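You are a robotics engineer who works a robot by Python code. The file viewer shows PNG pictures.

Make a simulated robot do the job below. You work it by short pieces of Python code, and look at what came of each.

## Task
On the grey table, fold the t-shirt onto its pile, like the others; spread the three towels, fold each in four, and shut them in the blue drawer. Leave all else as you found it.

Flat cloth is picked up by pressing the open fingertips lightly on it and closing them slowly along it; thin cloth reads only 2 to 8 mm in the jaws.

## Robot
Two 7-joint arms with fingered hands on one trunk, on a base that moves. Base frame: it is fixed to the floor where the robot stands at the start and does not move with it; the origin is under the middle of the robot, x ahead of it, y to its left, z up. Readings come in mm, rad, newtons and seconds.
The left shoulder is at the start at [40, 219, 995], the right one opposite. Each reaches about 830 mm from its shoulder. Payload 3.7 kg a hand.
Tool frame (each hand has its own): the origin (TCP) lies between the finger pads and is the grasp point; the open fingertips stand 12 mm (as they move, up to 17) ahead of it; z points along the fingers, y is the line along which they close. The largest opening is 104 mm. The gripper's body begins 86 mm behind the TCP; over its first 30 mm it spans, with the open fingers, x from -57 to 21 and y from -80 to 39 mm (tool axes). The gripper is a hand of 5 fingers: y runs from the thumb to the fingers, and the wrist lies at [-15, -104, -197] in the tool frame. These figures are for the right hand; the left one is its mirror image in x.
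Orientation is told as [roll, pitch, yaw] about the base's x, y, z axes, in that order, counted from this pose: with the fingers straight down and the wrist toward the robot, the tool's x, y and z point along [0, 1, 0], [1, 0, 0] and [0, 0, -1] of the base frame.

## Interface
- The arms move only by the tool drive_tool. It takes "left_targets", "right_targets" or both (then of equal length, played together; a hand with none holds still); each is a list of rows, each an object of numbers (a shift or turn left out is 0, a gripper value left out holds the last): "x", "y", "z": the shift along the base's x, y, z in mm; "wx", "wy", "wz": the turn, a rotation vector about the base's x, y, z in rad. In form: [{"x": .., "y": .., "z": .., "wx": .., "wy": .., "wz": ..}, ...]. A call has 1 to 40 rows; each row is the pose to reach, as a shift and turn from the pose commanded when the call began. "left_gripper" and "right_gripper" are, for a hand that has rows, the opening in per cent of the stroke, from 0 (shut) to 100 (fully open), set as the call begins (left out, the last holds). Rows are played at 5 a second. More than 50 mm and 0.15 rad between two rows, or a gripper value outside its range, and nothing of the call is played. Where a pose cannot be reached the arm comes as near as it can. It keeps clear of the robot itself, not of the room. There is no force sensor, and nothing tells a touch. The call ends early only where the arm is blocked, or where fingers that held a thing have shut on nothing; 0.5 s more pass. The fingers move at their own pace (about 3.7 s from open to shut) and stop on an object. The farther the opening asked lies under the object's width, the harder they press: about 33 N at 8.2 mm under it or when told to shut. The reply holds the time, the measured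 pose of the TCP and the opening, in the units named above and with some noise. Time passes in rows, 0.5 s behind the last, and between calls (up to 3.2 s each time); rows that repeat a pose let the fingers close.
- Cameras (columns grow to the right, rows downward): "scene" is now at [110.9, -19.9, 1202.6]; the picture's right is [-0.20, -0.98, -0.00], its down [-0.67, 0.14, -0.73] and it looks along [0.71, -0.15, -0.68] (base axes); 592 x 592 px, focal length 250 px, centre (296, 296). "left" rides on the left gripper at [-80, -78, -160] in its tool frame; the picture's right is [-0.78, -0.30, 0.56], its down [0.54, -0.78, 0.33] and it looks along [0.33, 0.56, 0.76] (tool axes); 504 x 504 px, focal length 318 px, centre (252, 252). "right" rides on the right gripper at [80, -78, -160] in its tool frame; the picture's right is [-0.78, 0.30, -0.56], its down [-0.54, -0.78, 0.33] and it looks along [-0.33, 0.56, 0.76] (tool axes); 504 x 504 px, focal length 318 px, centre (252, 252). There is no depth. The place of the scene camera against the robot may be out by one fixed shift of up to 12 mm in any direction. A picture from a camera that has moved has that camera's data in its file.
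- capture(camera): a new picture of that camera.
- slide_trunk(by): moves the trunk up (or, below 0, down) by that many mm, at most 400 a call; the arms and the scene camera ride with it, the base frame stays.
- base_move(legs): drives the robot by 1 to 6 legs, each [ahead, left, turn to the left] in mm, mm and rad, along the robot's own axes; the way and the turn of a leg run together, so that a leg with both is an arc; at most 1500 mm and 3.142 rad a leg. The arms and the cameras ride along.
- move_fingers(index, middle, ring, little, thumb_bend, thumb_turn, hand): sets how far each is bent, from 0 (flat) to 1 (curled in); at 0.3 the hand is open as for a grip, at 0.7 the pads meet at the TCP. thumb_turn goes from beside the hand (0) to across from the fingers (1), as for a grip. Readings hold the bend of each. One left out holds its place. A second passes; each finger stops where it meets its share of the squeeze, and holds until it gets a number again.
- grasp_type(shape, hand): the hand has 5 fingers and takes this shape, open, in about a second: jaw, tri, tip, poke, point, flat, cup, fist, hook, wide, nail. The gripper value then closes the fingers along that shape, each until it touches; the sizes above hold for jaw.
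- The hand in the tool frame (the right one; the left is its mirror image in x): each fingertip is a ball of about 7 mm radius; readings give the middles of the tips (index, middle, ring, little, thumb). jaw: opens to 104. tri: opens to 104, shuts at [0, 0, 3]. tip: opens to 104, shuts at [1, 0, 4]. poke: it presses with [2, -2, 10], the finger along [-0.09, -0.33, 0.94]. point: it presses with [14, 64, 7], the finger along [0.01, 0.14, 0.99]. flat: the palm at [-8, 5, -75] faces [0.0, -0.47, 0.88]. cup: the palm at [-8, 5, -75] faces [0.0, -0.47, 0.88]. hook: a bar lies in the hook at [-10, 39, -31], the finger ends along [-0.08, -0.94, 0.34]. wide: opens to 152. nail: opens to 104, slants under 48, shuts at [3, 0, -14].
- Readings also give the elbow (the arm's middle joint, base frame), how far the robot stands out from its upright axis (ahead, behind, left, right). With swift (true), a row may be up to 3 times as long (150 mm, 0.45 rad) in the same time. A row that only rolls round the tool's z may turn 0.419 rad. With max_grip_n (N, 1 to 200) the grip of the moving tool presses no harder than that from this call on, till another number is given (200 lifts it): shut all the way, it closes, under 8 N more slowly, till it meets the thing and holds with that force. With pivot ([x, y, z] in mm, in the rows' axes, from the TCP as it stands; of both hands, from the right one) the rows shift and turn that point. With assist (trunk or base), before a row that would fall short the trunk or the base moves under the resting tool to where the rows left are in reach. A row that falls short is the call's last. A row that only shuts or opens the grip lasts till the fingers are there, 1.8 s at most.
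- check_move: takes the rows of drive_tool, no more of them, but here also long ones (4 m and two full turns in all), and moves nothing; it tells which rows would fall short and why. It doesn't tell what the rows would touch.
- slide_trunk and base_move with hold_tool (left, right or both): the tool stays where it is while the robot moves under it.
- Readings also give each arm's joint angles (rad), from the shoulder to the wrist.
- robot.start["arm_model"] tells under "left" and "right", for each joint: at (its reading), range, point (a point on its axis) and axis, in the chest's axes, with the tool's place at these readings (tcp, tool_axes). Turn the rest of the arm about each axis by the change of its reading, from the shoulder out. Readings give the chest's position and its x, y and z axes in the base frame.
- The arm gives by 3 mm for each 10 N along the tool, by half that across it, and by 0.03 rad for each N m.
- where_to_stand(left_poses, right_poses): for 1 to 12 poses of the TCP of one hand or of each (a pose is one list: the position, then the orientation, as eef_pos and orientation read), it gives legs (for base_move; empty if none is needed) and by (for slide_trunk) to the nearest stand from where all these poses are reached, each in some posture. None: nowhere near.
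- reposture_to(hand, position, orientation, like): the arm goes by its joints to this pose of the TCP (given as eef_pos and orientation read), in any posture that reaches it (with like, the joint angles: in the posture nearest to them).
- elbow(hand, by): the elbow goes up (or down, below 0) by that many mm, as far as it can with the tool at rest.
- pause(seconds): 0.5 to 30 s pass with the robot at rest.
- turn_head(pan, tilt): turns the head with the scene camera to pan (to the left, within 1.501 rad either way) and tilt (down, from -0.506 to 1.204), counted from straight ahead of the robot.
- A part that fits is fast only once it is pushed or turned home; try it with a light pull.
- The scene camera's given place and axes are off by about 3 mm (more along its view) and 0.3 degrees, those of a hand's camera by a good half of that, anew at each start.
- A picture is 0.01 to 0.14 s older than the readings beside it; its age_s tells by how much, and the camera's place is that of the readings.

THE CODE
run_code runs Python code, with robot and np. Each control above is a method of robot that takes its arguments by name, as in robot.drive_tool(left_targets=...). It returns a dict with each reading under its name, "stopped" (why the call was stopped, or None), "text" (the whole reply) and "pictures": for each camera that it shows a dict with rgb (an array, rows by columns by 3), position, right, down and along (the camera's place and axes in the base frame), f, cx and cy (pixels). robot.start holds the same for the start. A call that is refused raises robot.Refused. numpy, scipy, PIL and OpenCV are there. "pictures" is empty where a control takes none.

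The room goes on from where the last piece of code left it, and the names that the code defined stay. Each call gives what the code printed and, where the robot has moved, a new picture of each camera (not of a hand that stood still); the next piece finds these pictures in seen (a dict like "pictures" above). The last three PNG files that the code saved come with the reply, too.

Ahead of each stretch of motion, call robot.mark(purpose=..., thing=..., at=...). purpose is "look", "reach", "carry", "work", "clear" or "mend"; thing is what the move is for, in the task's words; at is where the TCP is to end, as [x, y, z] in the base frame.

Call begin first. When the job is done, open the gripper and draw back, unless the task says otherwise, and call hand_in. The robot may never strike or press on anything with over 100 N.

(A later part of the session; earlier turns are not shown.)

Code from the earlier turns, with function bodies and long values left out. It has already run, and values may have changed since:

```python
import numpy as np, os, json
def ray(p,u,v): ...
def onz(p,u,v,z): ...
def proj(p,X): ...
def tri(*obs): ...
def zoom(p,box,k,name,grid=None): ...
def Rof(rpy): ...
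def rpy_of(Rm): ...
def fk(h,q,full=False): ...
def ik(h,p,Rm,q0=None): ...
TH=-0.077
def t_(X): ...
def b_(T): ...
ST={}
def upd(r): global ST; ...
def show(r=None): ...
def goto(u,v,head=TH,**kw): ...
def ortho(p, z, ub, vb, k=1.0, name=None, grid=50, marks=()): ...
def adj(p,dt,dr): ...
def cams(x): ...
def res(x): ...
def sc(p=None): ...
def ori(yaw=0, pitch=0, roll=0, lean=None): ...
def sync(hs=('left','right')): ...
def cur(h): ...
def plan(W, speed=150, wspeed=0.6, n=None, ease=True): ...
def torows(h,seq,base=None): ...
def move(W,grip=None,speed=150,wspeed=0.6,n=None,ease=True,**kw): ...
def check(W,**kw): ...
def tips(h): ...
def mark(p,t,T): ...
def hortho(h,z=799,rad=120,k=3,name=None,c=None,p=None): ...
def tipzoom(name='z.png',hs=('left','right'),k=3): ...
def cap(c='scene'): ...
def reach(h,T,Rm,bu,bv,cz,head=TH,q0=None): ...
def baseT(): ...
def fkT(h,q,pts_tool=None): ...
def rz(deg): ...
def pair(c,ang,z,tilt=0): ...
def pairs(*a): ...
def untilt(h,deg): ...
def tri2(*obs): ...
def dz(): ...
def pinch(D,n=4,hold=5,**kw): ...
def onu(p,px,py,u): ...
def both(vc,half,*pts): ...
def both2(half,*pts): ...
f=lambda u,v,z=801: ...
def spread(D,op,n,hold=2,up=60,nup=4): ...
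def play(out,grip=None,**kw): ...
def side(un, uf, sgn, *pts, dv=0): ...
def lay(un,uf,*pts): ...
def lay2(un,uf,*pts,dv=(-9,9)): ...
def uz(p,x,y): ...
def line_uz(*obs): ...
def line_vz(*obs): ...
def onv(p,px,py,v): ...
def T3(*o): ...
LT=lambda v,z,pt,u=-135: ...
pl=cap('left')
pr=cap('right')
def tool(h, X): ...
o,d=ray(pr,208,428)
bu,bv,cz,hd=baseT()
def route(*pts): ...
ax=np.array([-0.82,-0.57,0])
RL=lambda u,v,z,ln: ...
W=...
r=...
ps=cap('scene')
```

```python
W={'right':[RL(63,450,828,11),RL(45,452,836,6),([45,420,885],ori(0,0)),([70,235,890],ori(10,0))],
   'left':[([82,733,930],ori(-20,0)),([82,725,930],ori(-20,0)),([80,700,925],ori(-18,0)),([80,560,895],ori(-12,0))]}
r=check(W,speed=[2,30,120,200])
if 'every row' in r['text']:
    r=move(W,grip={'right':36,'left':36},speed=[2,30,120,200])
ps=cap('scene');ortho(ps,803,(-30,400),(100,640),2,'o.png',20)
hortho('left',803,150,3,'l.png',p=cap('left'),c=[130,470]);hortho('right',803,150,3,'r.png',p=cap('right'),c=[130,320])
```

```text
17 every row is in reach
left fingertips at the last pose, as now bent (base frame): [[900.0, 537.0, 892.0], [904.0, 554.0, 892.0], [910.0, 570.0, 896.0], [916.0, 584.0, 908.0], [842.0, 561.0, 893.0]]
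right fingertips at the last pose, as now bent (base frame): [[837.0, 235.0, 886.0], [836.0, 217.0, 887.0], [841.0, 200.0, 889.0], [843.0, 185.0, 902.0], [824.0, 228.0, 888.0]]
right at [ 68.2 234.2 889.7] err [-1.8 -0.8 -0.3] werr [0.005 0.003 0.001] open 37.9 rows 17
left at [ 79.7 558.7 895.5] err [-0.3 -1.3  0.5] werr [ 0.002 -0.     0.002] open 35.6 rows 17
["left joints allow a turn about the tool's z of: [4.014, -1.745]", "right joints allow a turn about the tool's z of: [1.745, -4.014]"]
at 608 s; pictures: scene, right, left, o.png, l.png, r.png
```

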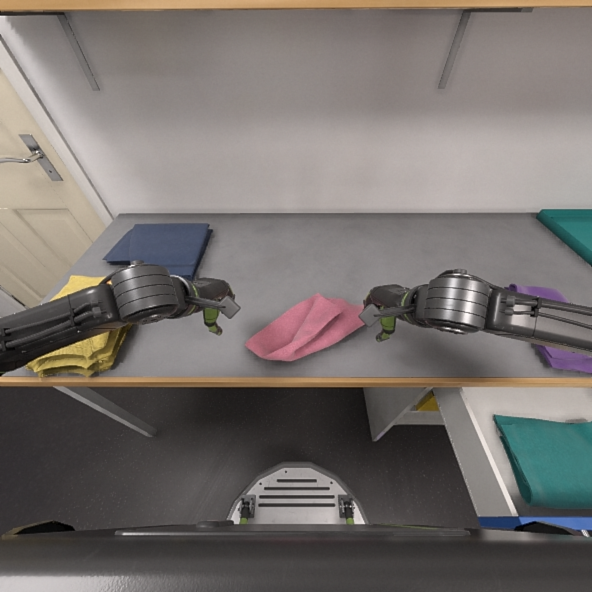

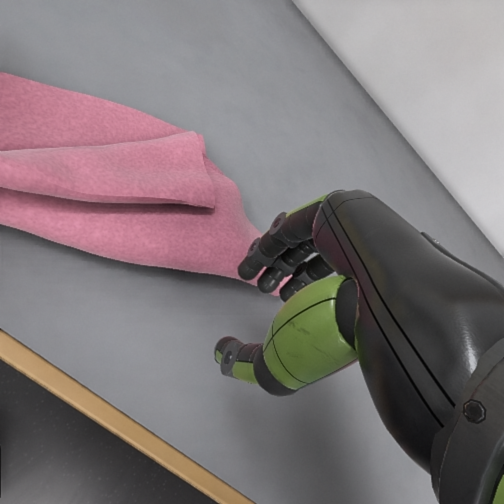

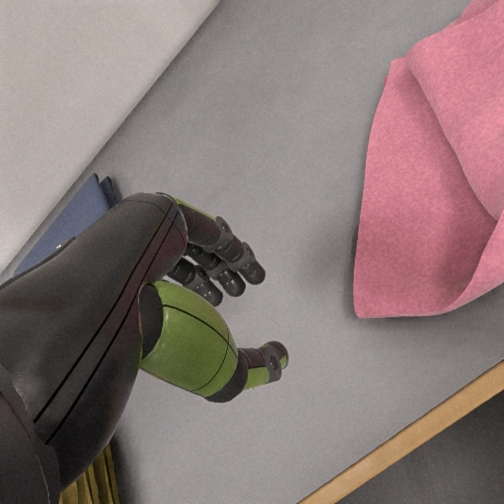

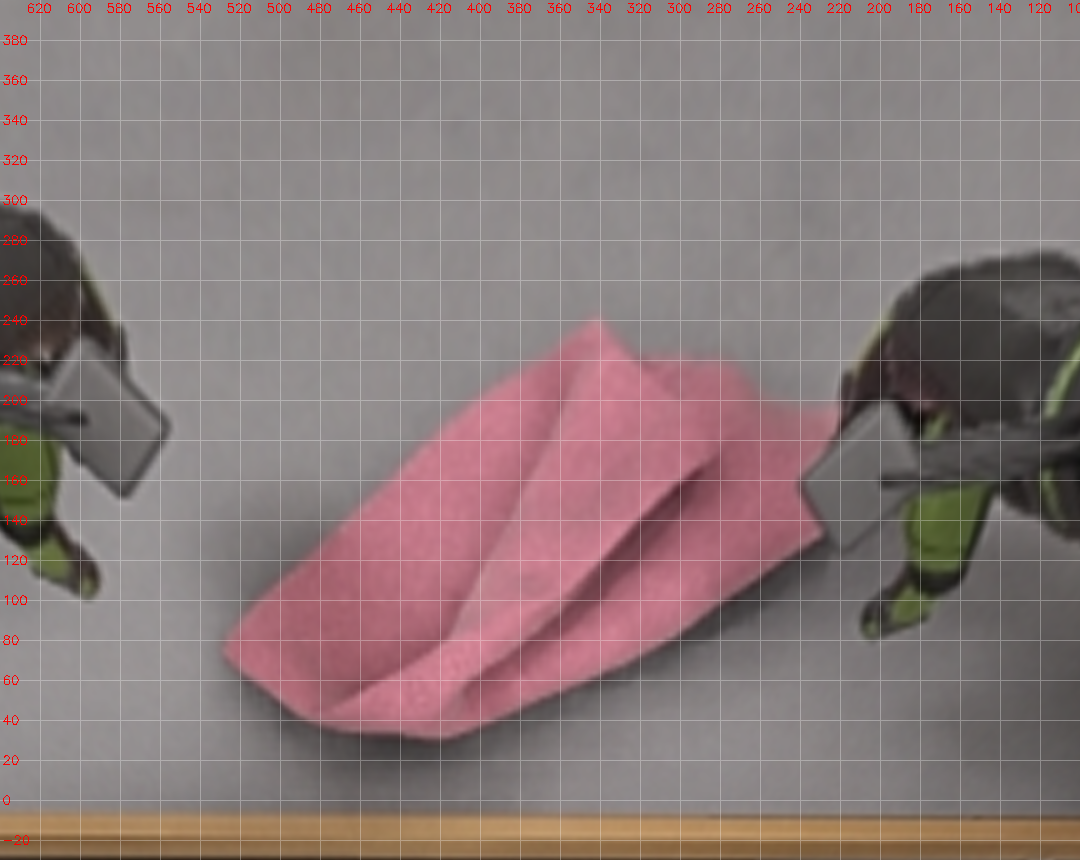

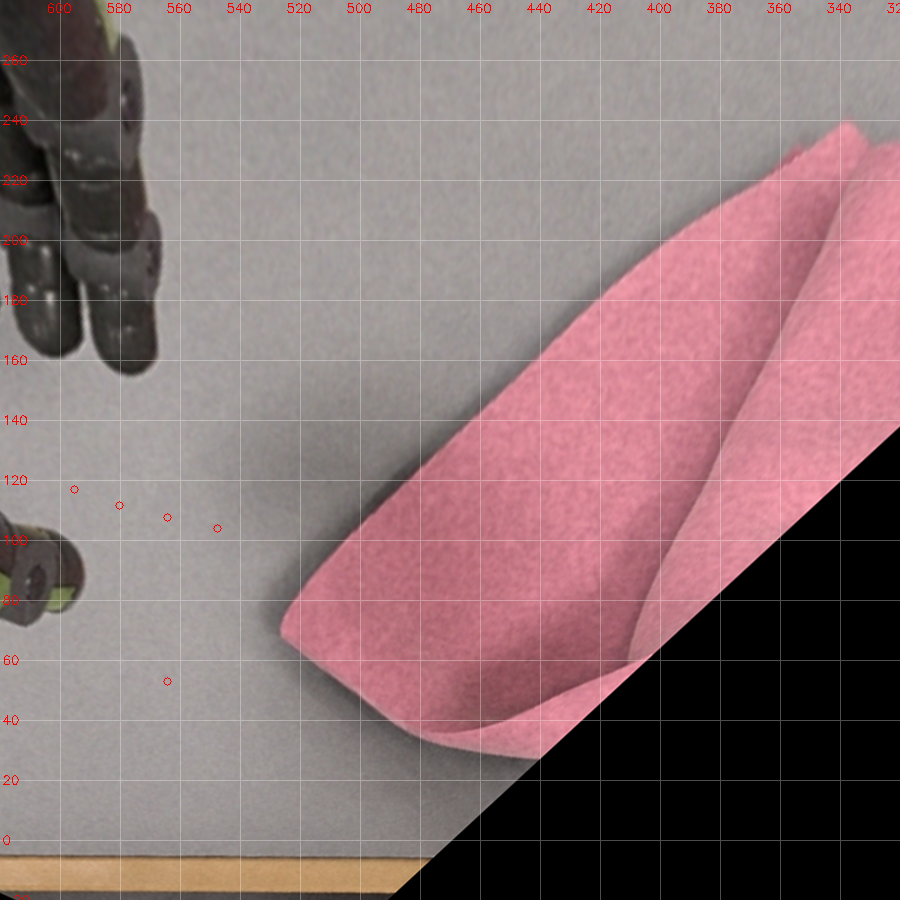

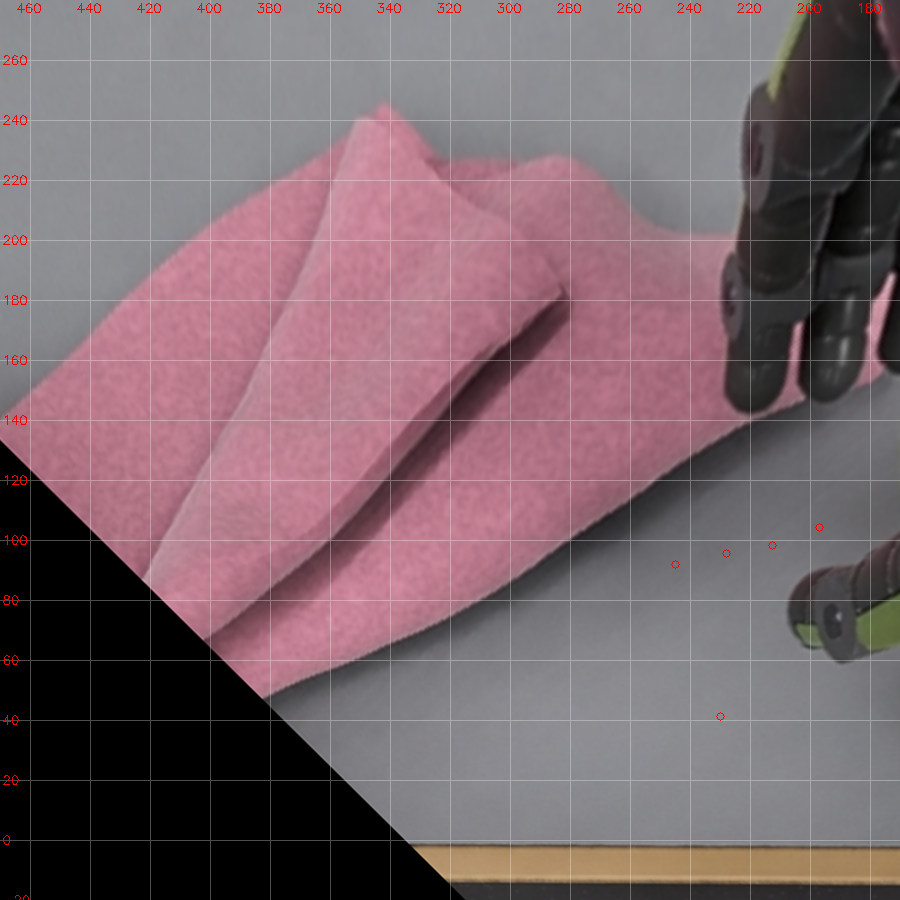

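```python
ps=cap('scene');pl=cap('left');pr=cap('right')
zoom(pr,(90,100,290,300),5,'r.png',grid=10);zoom(ps,(235,280,385,375),7,'a.png',grid=10)
print('B',T3((pr,215,193),(ps,342,312.5)),'A',T3((pl,355,317),(ps,245,344)))
```

```text
B (array([117., 297., 884.]), [7.4, 7.4]) A (array([ 65., 525., 821.]), [1.0, 1.0])
at 608 s; pictures: r.png, a.png
```

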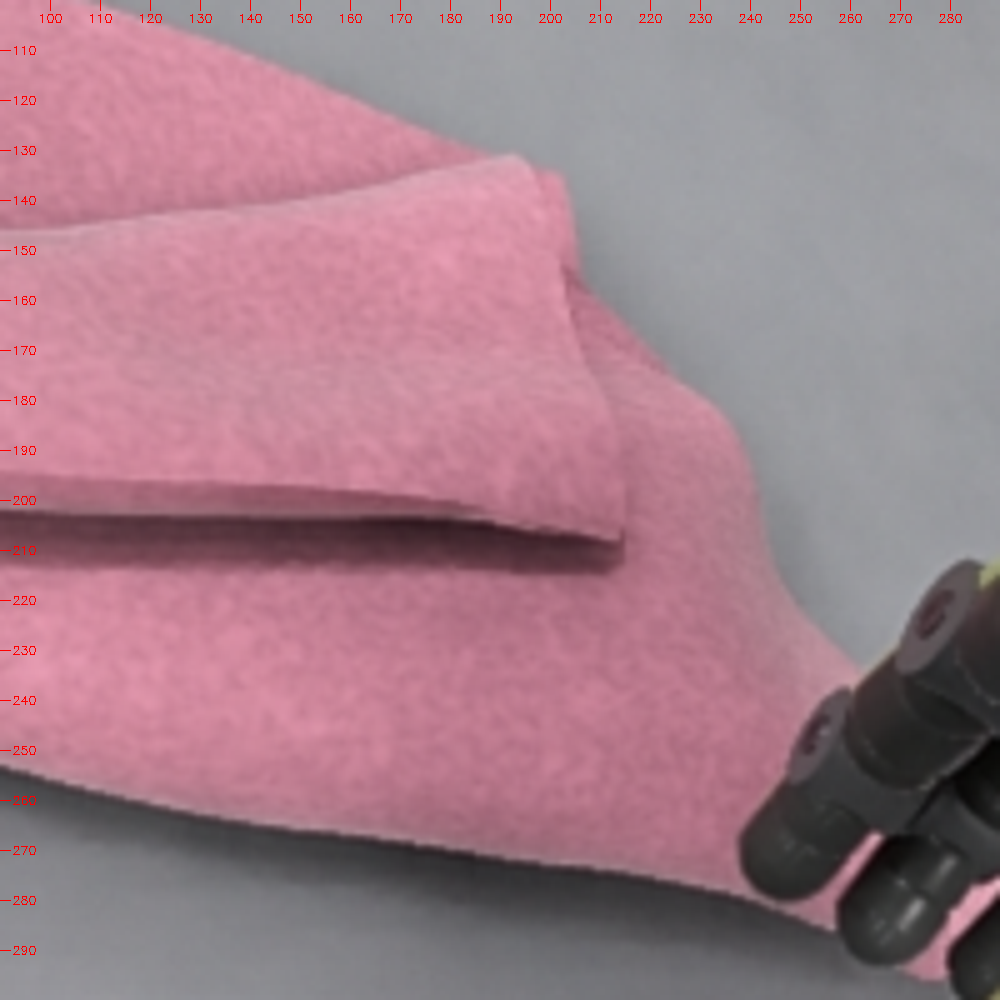

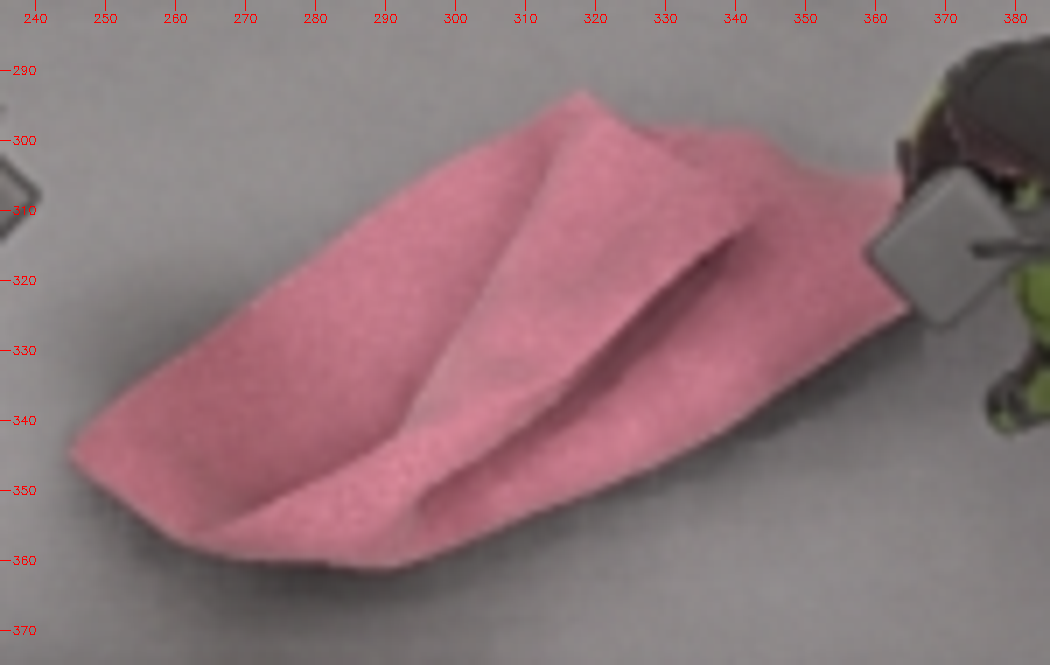

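```python
print('B',T3((pr,214.5,207),(ps,342.5,312)))
for z in (815,825,835): print(z,[t_(onz(pr,x,y,z)).round(0) for x,y in ((214.5,207),(185,200),(150,198),(110,196))],[t_(onz(ps,x,y,z)).round(0) for x,y in ((342.5,312),(330,321),(316,334))])
print('A',[t_(onz(pl,x,y,812)).round(0) for x,y in ((355,317),(400,317),(440,315))])
```

```text
B (array([156., 286., 831.]), [4.1, 4.1])
815 [array([174., 284., 815.]), array([157., 308., 815.]), array([133., 329., 815.]), array([110., 350., 815.])] [array([163., 284., 815.]), array([135., 319., 815.]), array([ 96., 357., 815.])]
825 [array([166., 284., 825.]), array([149., 307., 825.]), array([127., 328., 825.]), array([105., 348., 825.])] [array([156., 286., 825.]), array([128., 321., 825.]), array([ 90., 358., 825.])]
835 [array([158., 285., 835.]), array([142., 307., 835.]), array([120., 327., 835.]), array([ 99., 346., 835.])] [array([148., 289., 835.]), array([120., 323., 835.]), array([ 84., 359., 835.])]
A [array([ 68., 527., 812.]), array([ 48., 503., 812.]), array([ 33., 483., 812.])]
at 608 s; pictures: none, as the robot has not moved
```

```python
mark('mend','pink towel',[110,405,815])
RA,RB=ori(-38,-8.5),ori(43,-4)
W={'left':[([66,510,860],ori(-34,-7)),([62,501,835],RA)],'right':[([145,305,868],ori(38,-4)),([153,313,848],RB)]}
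r=check(W,speed=[140,60])
if 'every row' in r['text']: r=move(W,grip={'left':31,'right':31},speed=[140,60])
hortho('left',810,90,5,'l.png',p=cap('left'));hortho('right',826,90,5,'r.png',p=cap('right'))
```

```text
7 every row is in reach
left fingertips at the last pose, as now bent (base frame): [[865.0, 472.0, 836.0], [877.0, 485.0, 836.0], [888.0, 498.0, 840.0], [899.0, 508.0, 852.0], [830.0, 512.0, 829.0]]
right fingertips at the last pose, as now bent (base frame): [[943.0, 320.0, 846.0], [953.0, 307.0, 846.0], [963.0, 294.0, 850.0], [974.0, 283.0, 862.0], [905.0, 283.0, 843.0]]
left at [ 61.1 500.1 835.6] err [-0.9 -0.9  0.6] werr [ 0.002 -0.001  0.003] open 32.3 rows 7
right at [152.2 311.3 847.9] err [-0.8 -1.7 -0.1] werr [ 0.004 -0.004 -0.001] open 31.2 rows 7
["left joints allow a turn about the tool's z of: [3.84, -1.222]", "right joints allow a turn about the tool's z of: [2.618, -3.142]"]
at 610 s; pictures: scene, right, left, l.png, r.png
```

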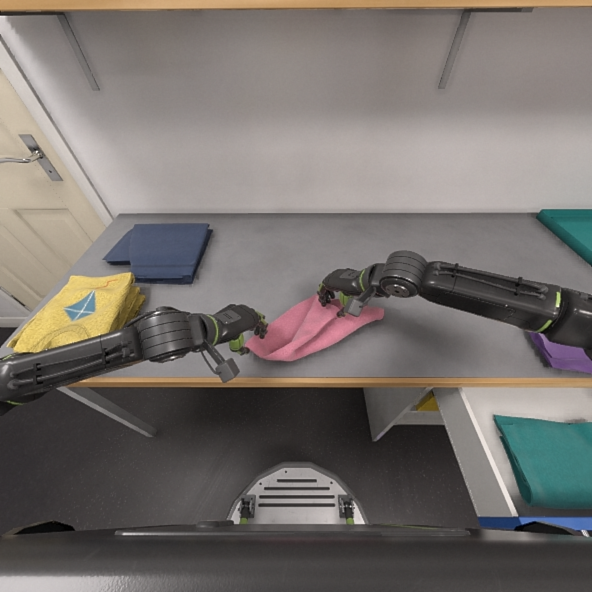

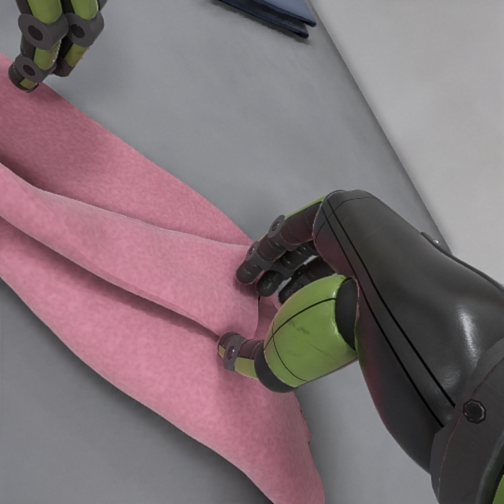

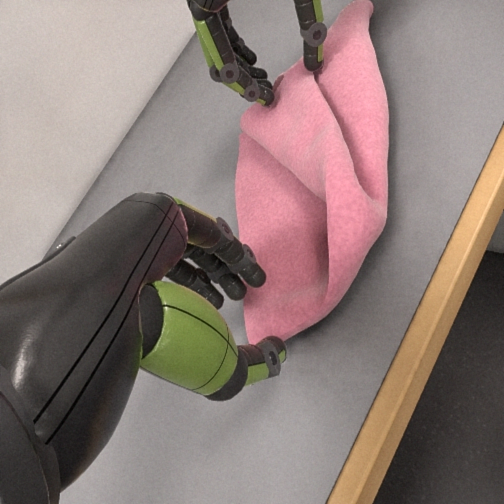

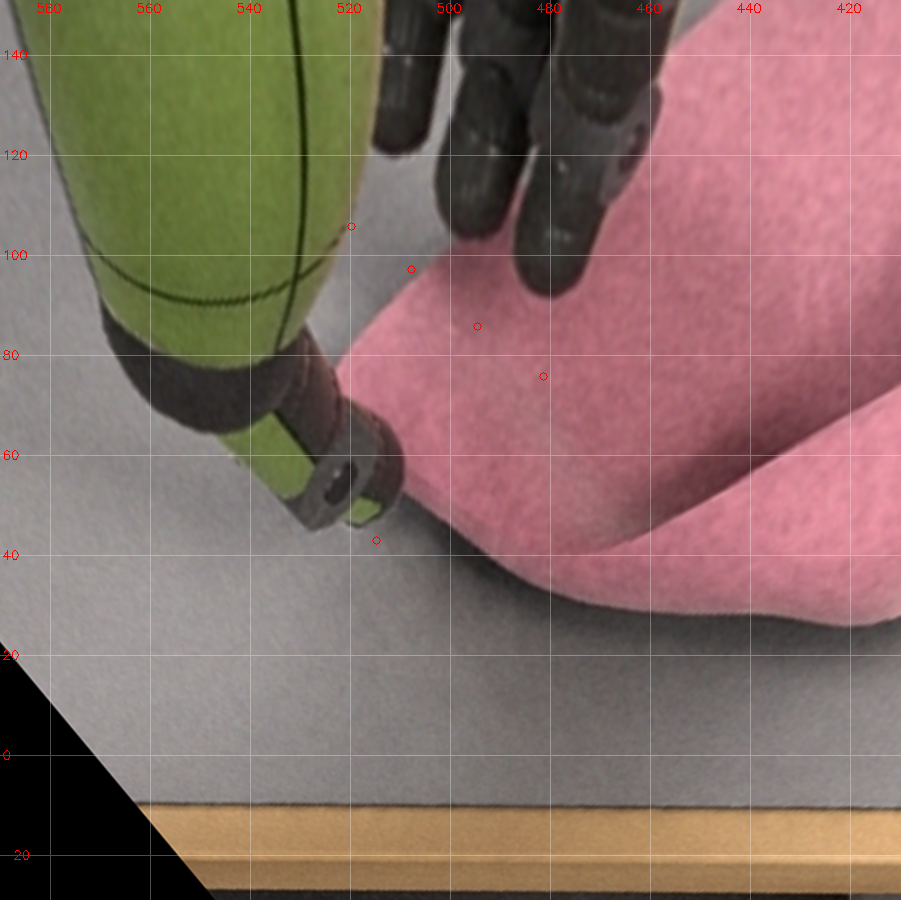

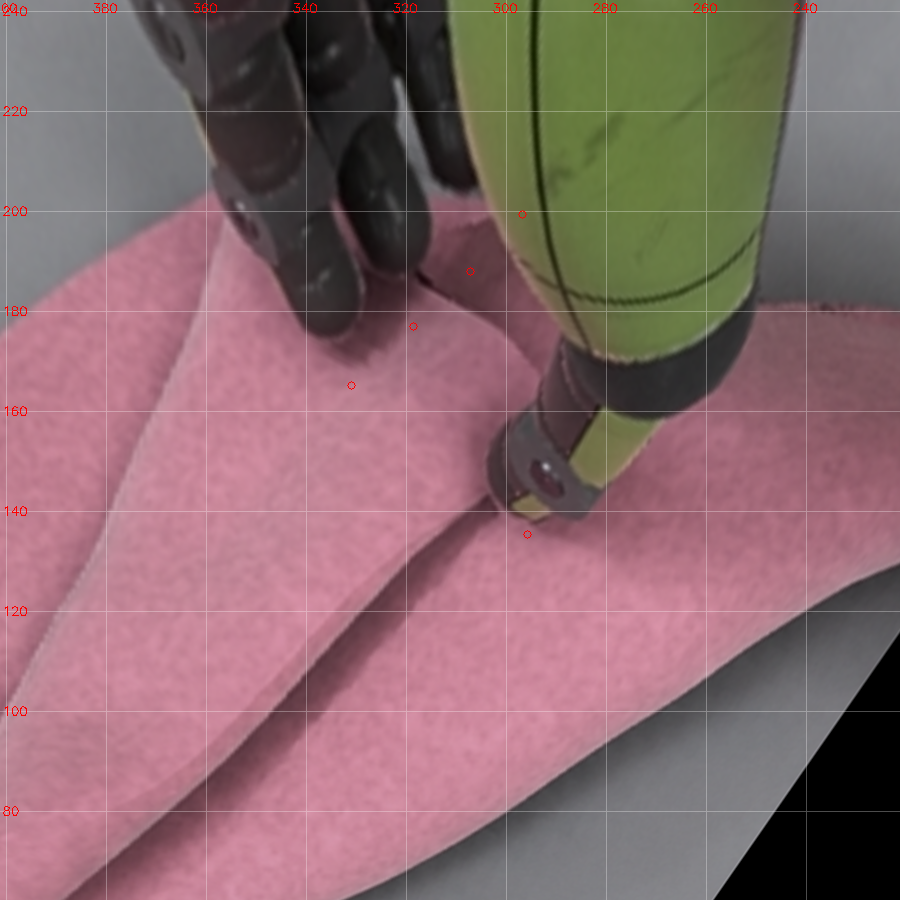

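```python
r=move({'left':[([60,499,808],RA)],'right':[([146,315.5,821],RB)]},speed=35)
print(dz(),tips('left').round(1),tips('right').round(1))
zoom(cap('right'),(120,190,360,420),4,'r.png');zoom(cap('left'),(200,0,400,200),5,'l.png')
```

```text
left at [ 59.4 497.5 812.6] err [-0.6 -1.5  4.6] werr [ 0.001 -0.003  0.003] open 32.8 rows 5
right at [146.3 313.2 826.5] err [ 0.3 -2.3  5.5] werr [ 0.005 -0.005  0.004] open 31.1 rows 5
["left joints allow a turn about the tool's z of: [4.014, -1.222]", "right joints allow a turn about the tool's z of: [2.618, -3.142]"]
[np.float64(4.6), np.float64(5.5)] [[ 74.1 478.8 811.9]
 [ 84.2 492.  812.6]
 [ 95.6 505.3 816.5]
 [104.2 517.3 827.8]
 [ 41.8 511.3 805.8]] [[159.1 333.  824.3]
 [170.9 320.6 824.3]
 [182.2 309.2 828.8]
 [193.6 299.  840.3]
 [131.  297.7 822.4]]
at 611 s; pictures: scene, right, left, r.png, l.png
```

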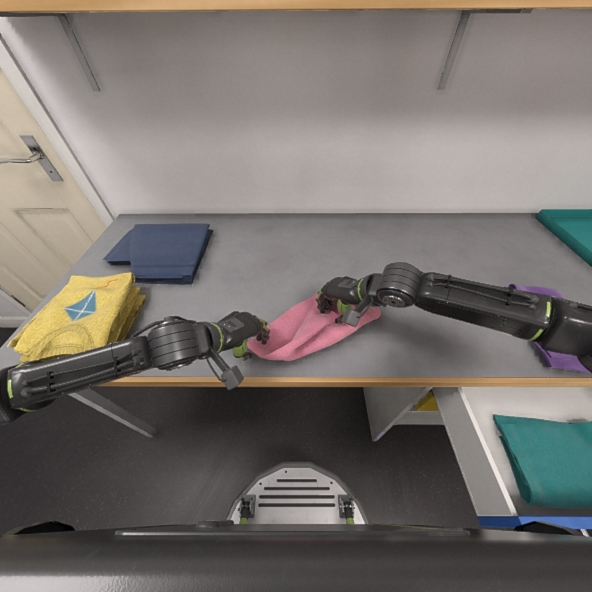

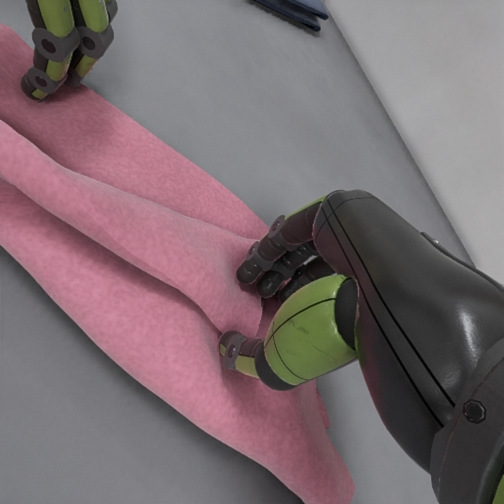

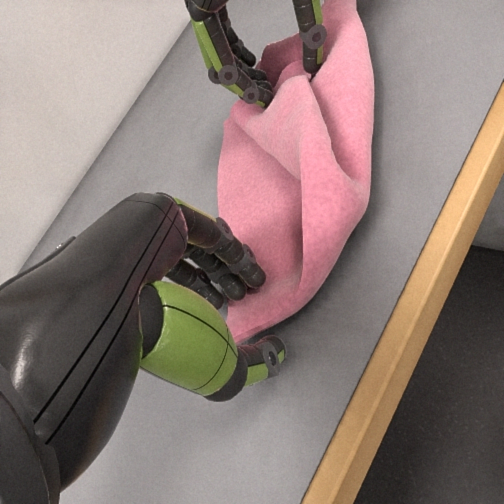

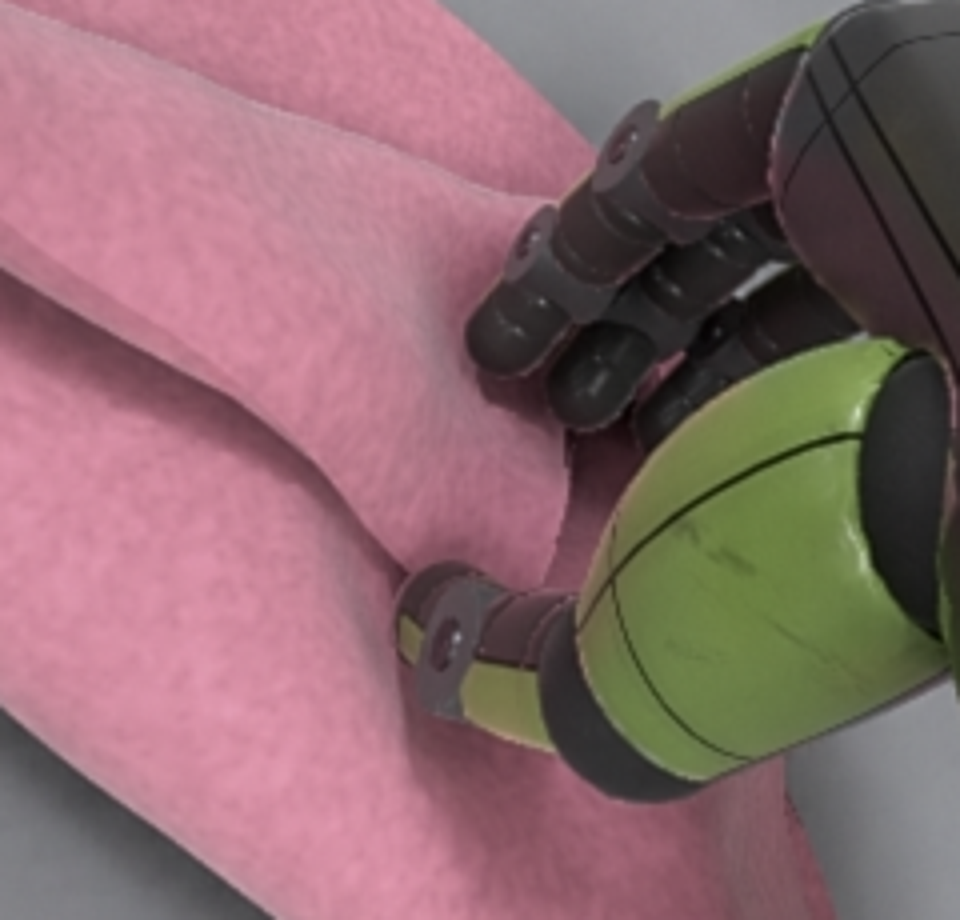

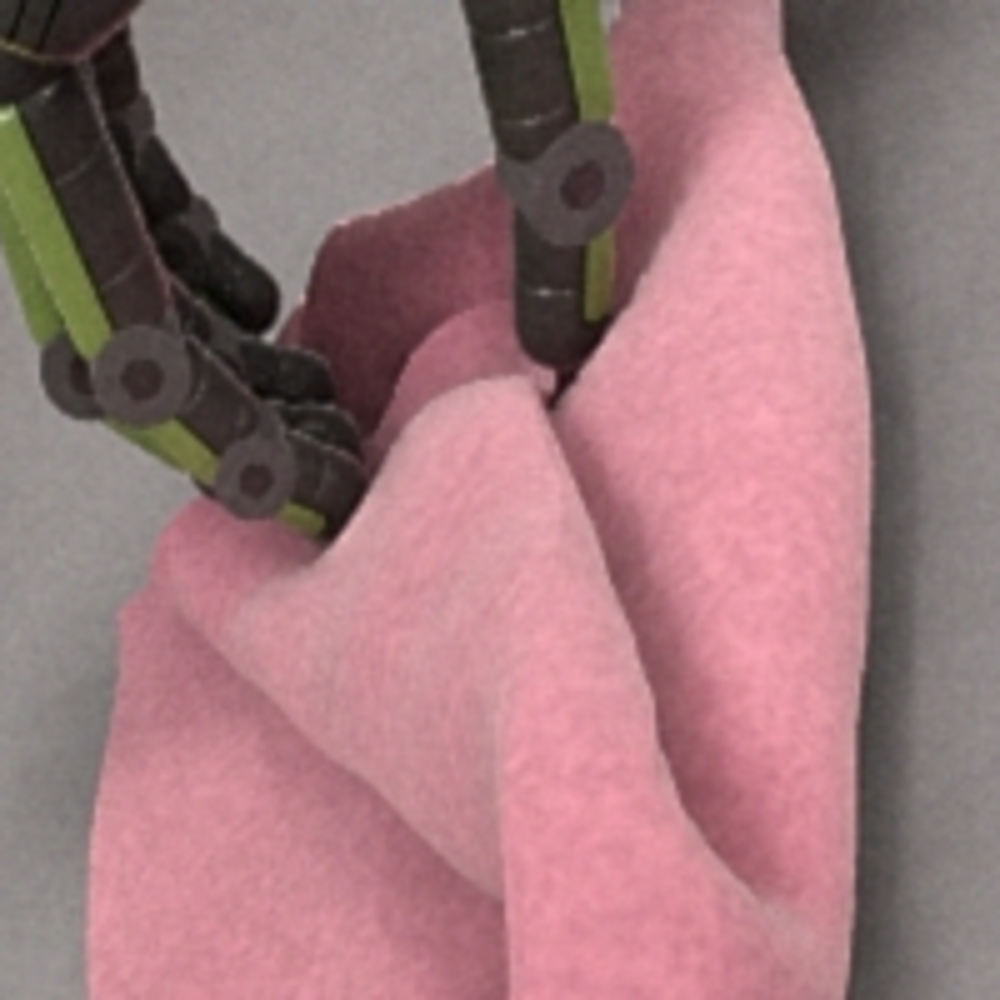

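```python
RB=ori(43,-1)
r=move({'left':[([60,499,809.5],RA)],'right':[([146,315,824.5],RB)]},n=2)
r=pinch({'left':[12,-9.5,0],'right':[14,13,0]},n=5,hold=4)
print(dz(),ST['left_fingertips'],ST['right_fingertips'])
r=move({'left':[([68,494,850],ori(-33,-6))],'right':[([152,316,872],ori(38,-2))]},speed=60)
print(ST['left_fingertips'],ST['right_fingertips'])
zoom(cap('right'),(60,170,360,450),3.3,'r.png');zoom(cap('left'),(200,0,420,220),4.5,'l.png')
```

```text
left at [ 59.6 497.3 812.8] err [-0.4 -1.7  3.3] werr [-0.001 -0.001  0.002] open 32.5 rows 2
right at [146.9 313.6 827.5] err [ 0.9 -1.4  3. ] werr [ 0.003 -0.006 -0.001] open 34.0 rows 2
["left joints allow a turn about the tool's z of: [4.014, -1.222]", "right joints allow a turn about the tool's z of: [2.618, -3.142]"]
left at [ 71.7 488.4 813.5] err [-0.3 -1.1  4. ] werr [-0.001 -0.006  0.003] open 0.0 rows 9
right at [158.4 327.  826.4] err [-1.6 -1.   1.9] werr [ 0.004 -0.001  0.004] open 9.2 rows 9
["left joints allow a turn about the tool's z of: [3.84, -1.222]", "right joints allow a turn about the tool's z of: [2.793, -2.967]"]
[np.float64(4.0), np.float64(1.9)] [[-6.7, 2.4, 3.7], [10.3, 4.1, 3.9], [27.3, 1.0, 1.3], [43.7, 1.7, -13.1], [1.0, -14.2, 3.9]] [[2.3, 14.0, 4.1], [-11.7, 12.4, 2.9], [-27.0, 8.1, 0.1], [-42.9, 11.2, -12.6], [0.1, -2.9, -0.6]]
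left at [ 67.7 492.4 850.6] err [-0.3 -1.6  0.6] werr [ 0.    -0.002 -0.005] open 0.0 rows 5
right at [151.  314.3 871.6] err [-1.  -1.7 -0.4] werr [-0.     0.005  0.002] open 7.7 rows 5
["left joints allow a turn about the tool's z of: [3.84, -1.047]", "right joints allow a turn about the tool's z of: [2.443, -3.142]"]
[[-6.2, 2.8, 4.2], [7.1, 4.4, 3.9], [27.3, 1.0, 1.3], [43.7, 1.7, -13.1], [1.0, -14.2, 3.9]] [[3.1, 14.4, 3.6], [-11.7, 12.4, 2.9], [-27.2, 6.3, -0.9], [-41.8, 7.4, -12.4], [0.6, -3.1, 0.2]]
at 616 s; pictures: scene, right, left, r.png, l.png
```

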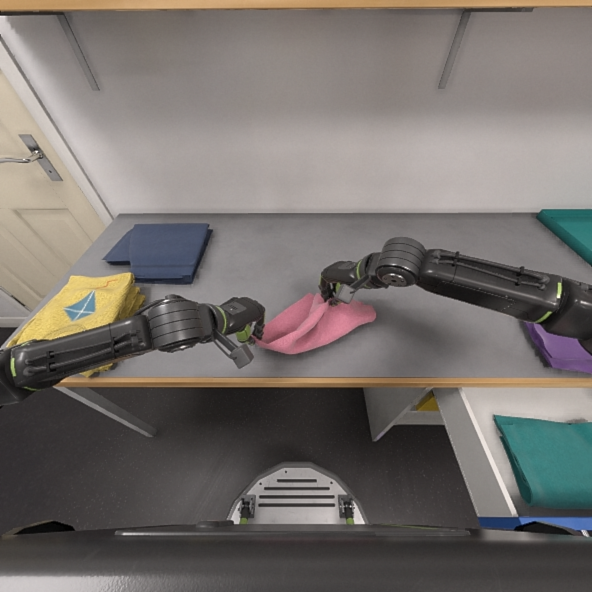

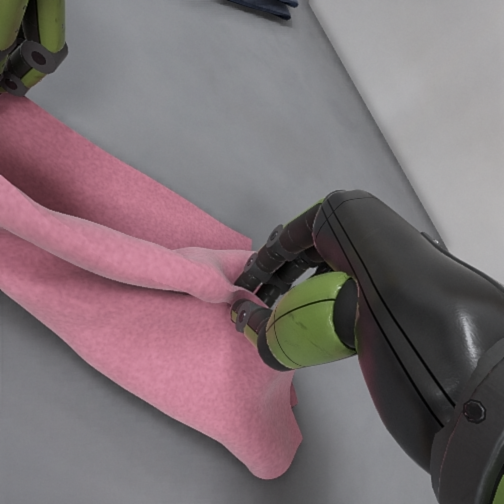

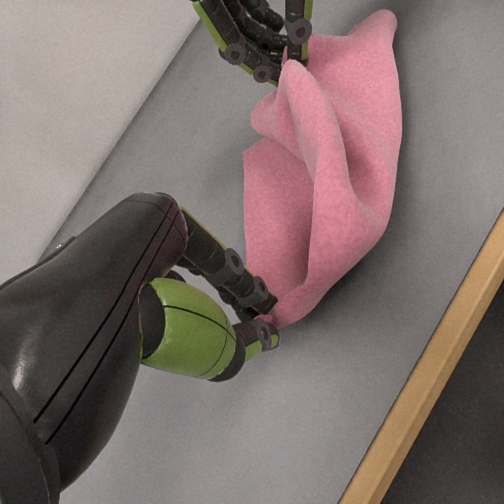

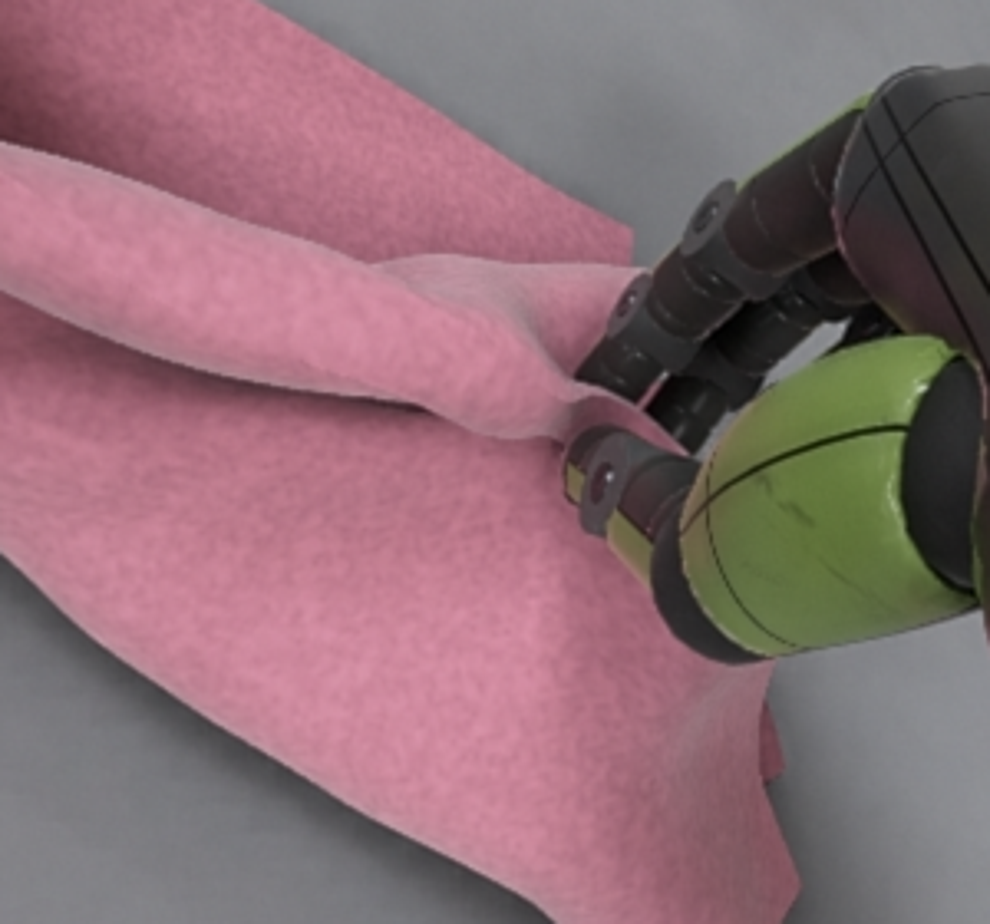

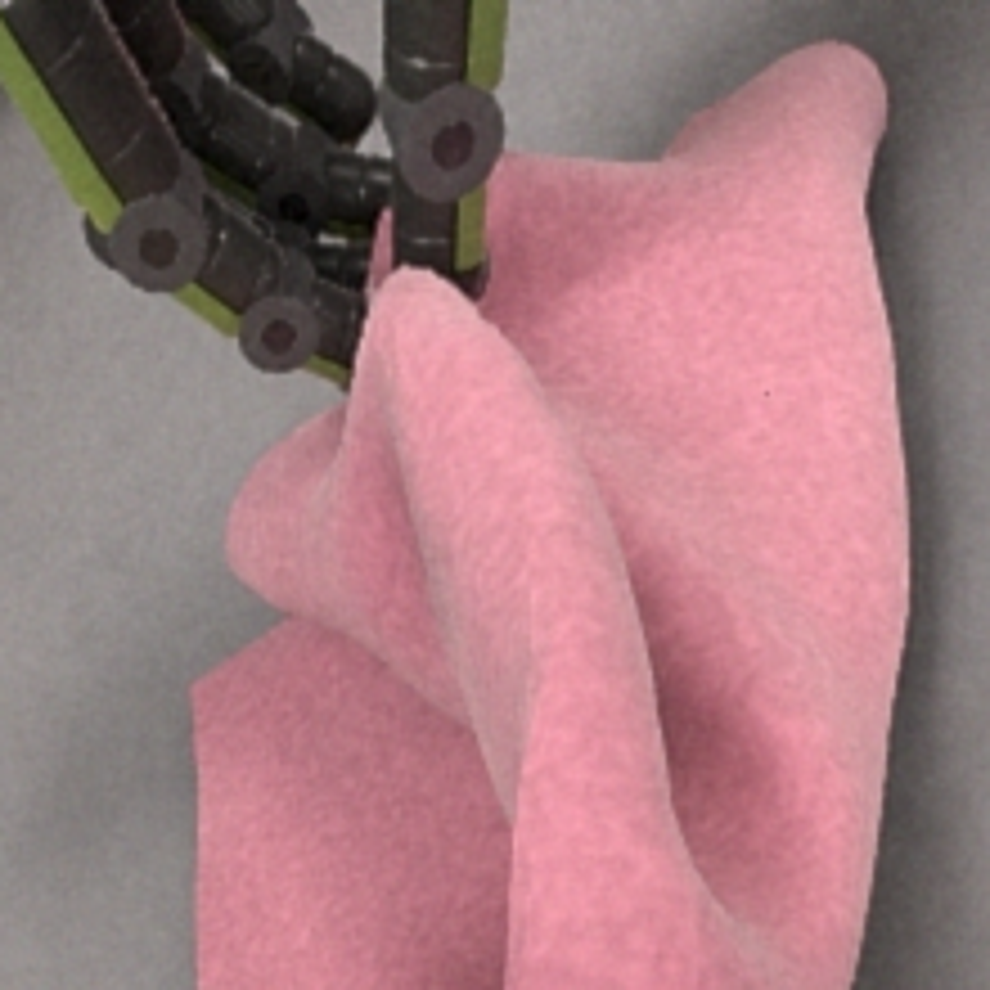

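```python
r=move({'left':[([110,505,945],ori(-20,-4))],'right':[([150,290,950],ori(25,-2))]},speed=90)
print(ST['left_fingertips'],ST['right_fingertips'])
zoom(cap('right'),(60,170,360,450),3.3,'r.png');zoom(cap('scene'),(215,230,395,380),6,'l.png')
```

```text
left at [109.4 504.5 945.8] err [-0.6 -0.5  0.8] werr [ 0.    -0.002  0.   ] open 0.0 rows 6
right at [150.2 289.3 950.1] err [ 0.2 -0.7  0.1] werr [ 0.    -0.     0.006] open 4.8 rows 6
["left joints allow a turn about the tool's z of: [3.84, -1.92]", "right joints allow a turn about the tool's z of: [2.618, -3.491]"]
[[-5.3, 2.0, 3.9], [7.5, 4.4, 4.9], [27.3, 1.0, 1.3], [43.7, 1.7, -13.1], [1.8, -14.2, 4.4]] [[7.6, 13.6, 5.0], [-11.3, 11.1, 4.7], [-26.7, 5.6, -0.1], [-42.2, 7.2, -12.2], [2.1, -3.2, -0.4]]
at 621 s; pictures: scene, right, left, r.png, l.png
```

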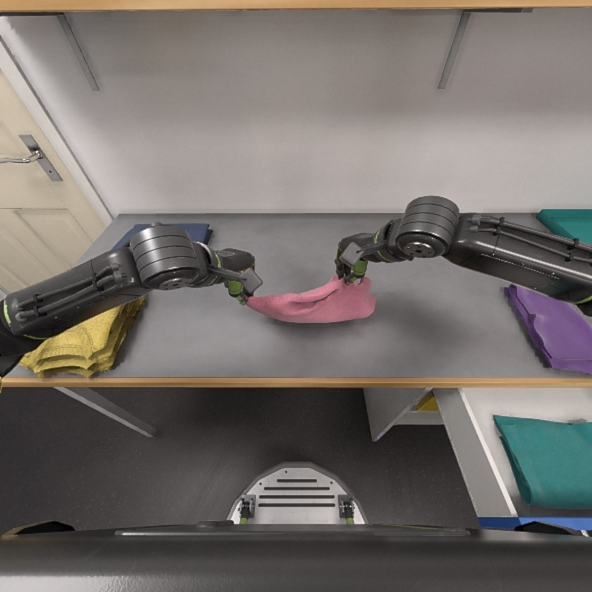

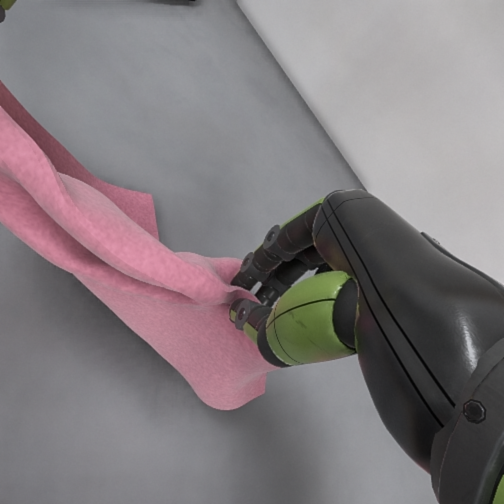

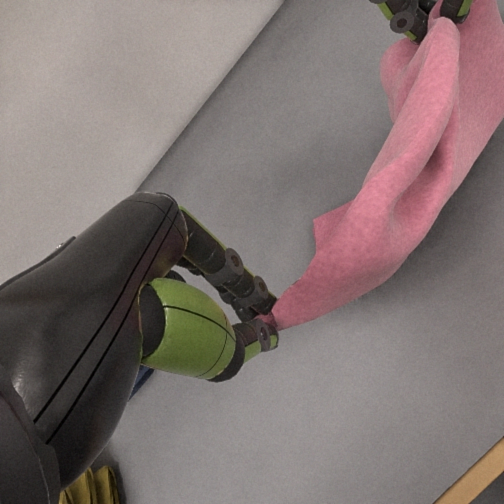

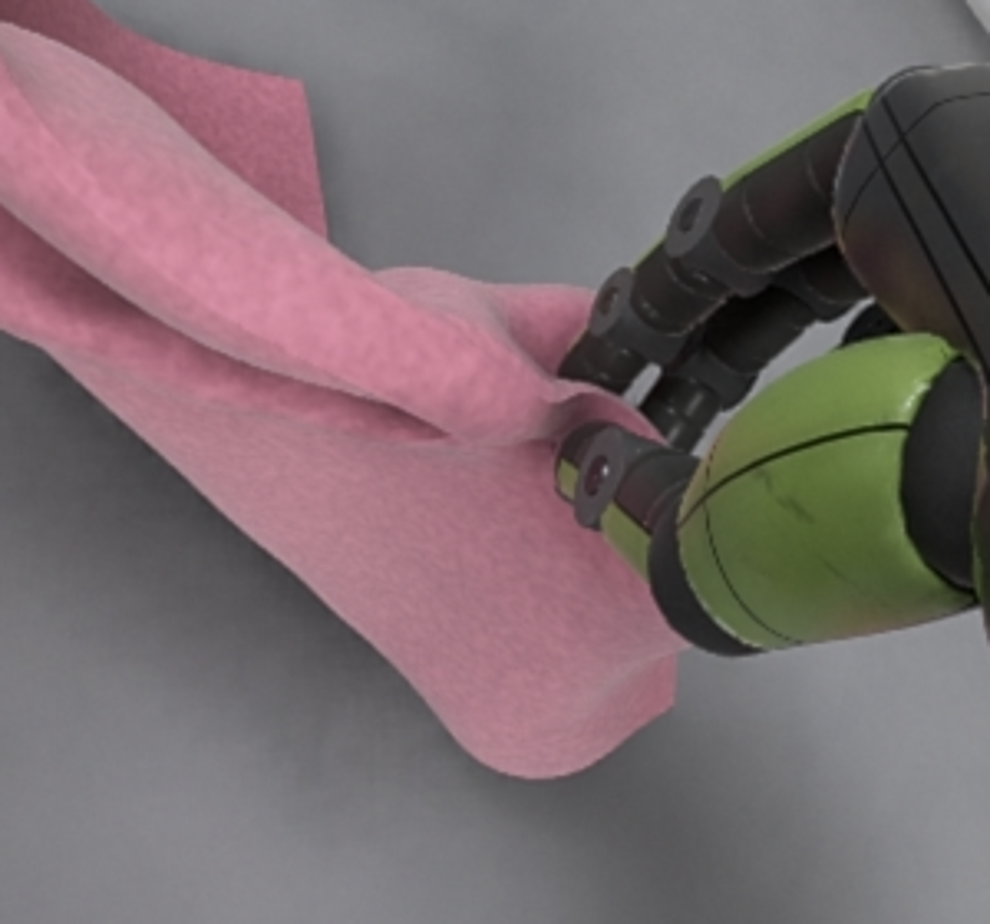

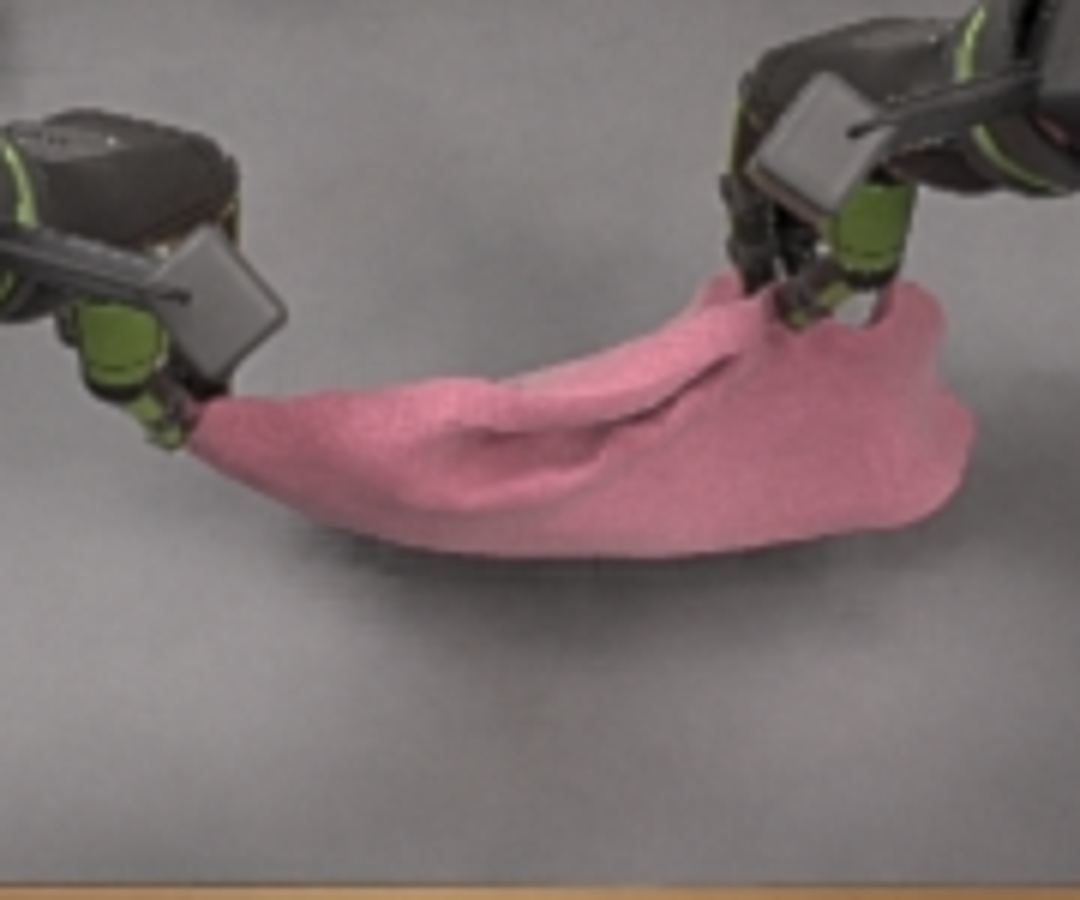

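```python
RH=ori(5,0,lean=[60,0,0])
W={'left':[([125,500,1060],ori(-12,-10)),([130,475,1165],ori(-5,-18))],'right':[([145,335,950],ori(15,0,lean=[25,0,0])),([135,405,938],RH)]}
r=check(W,speed=130)
if 'every row' in r['text']:
    r=move(W,speed=130)
    print(ST['left_fingertips'],ST['right_fingertips'])
zoom(cap('scene'),(175,140,395,390),4,'l.png')
```

```text
10 every row is in reach
left fingertips at the last pose, as now bent (base frame): [[918.0, 457.0, 1163.0], [922.0, 470.0, 1162.0], [921.0, 491.0, 1165.0], [920.0, 506.0, 1179.0], [904.0, 467.0, 1158.0]]
right fingertips at the last pose, as now bent (base frame): [[929.0, 399.0, 942.0], [927.0, 390.0, 926.0], [920.0, 379.0, 915.0], [921.0, 361.0, 908.0], [912.0, 394.0, 939.0]]
left at [ 129.8  473.7 1164.8] err [-0.2 -1.3 -0.2] werr [ 0.005  0.005 -0.002] open 0.0 rows 10
right at [135.1 403.4 938.4] err [ 0.1 -1.6  0.4] werr [ 0.006 -0.001  0.001] open 2.9 rows 10
["left joints allow a turn about the tool's z of: [3.84, -2.443]", "right joints allow a turn about the tool's z of: [2.269, -6.283]"]
[[-5.8, 3.6, 4.3], [11.2, 4.5, 5.0], [27.6, 1.6, 1.2], [43.7, 1.7, -13.1], [2.3, -14.4, 3.3]] [[6.9, 13.8, 5.3], [-12.2, 10.9, 4.9], [-27.4, 3.4, -0.3], [-40.9, 5.1, -11.1], [2.2, -1.7, -0.3]]
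at 624 s; pictures: scene, right, left, l.png
```

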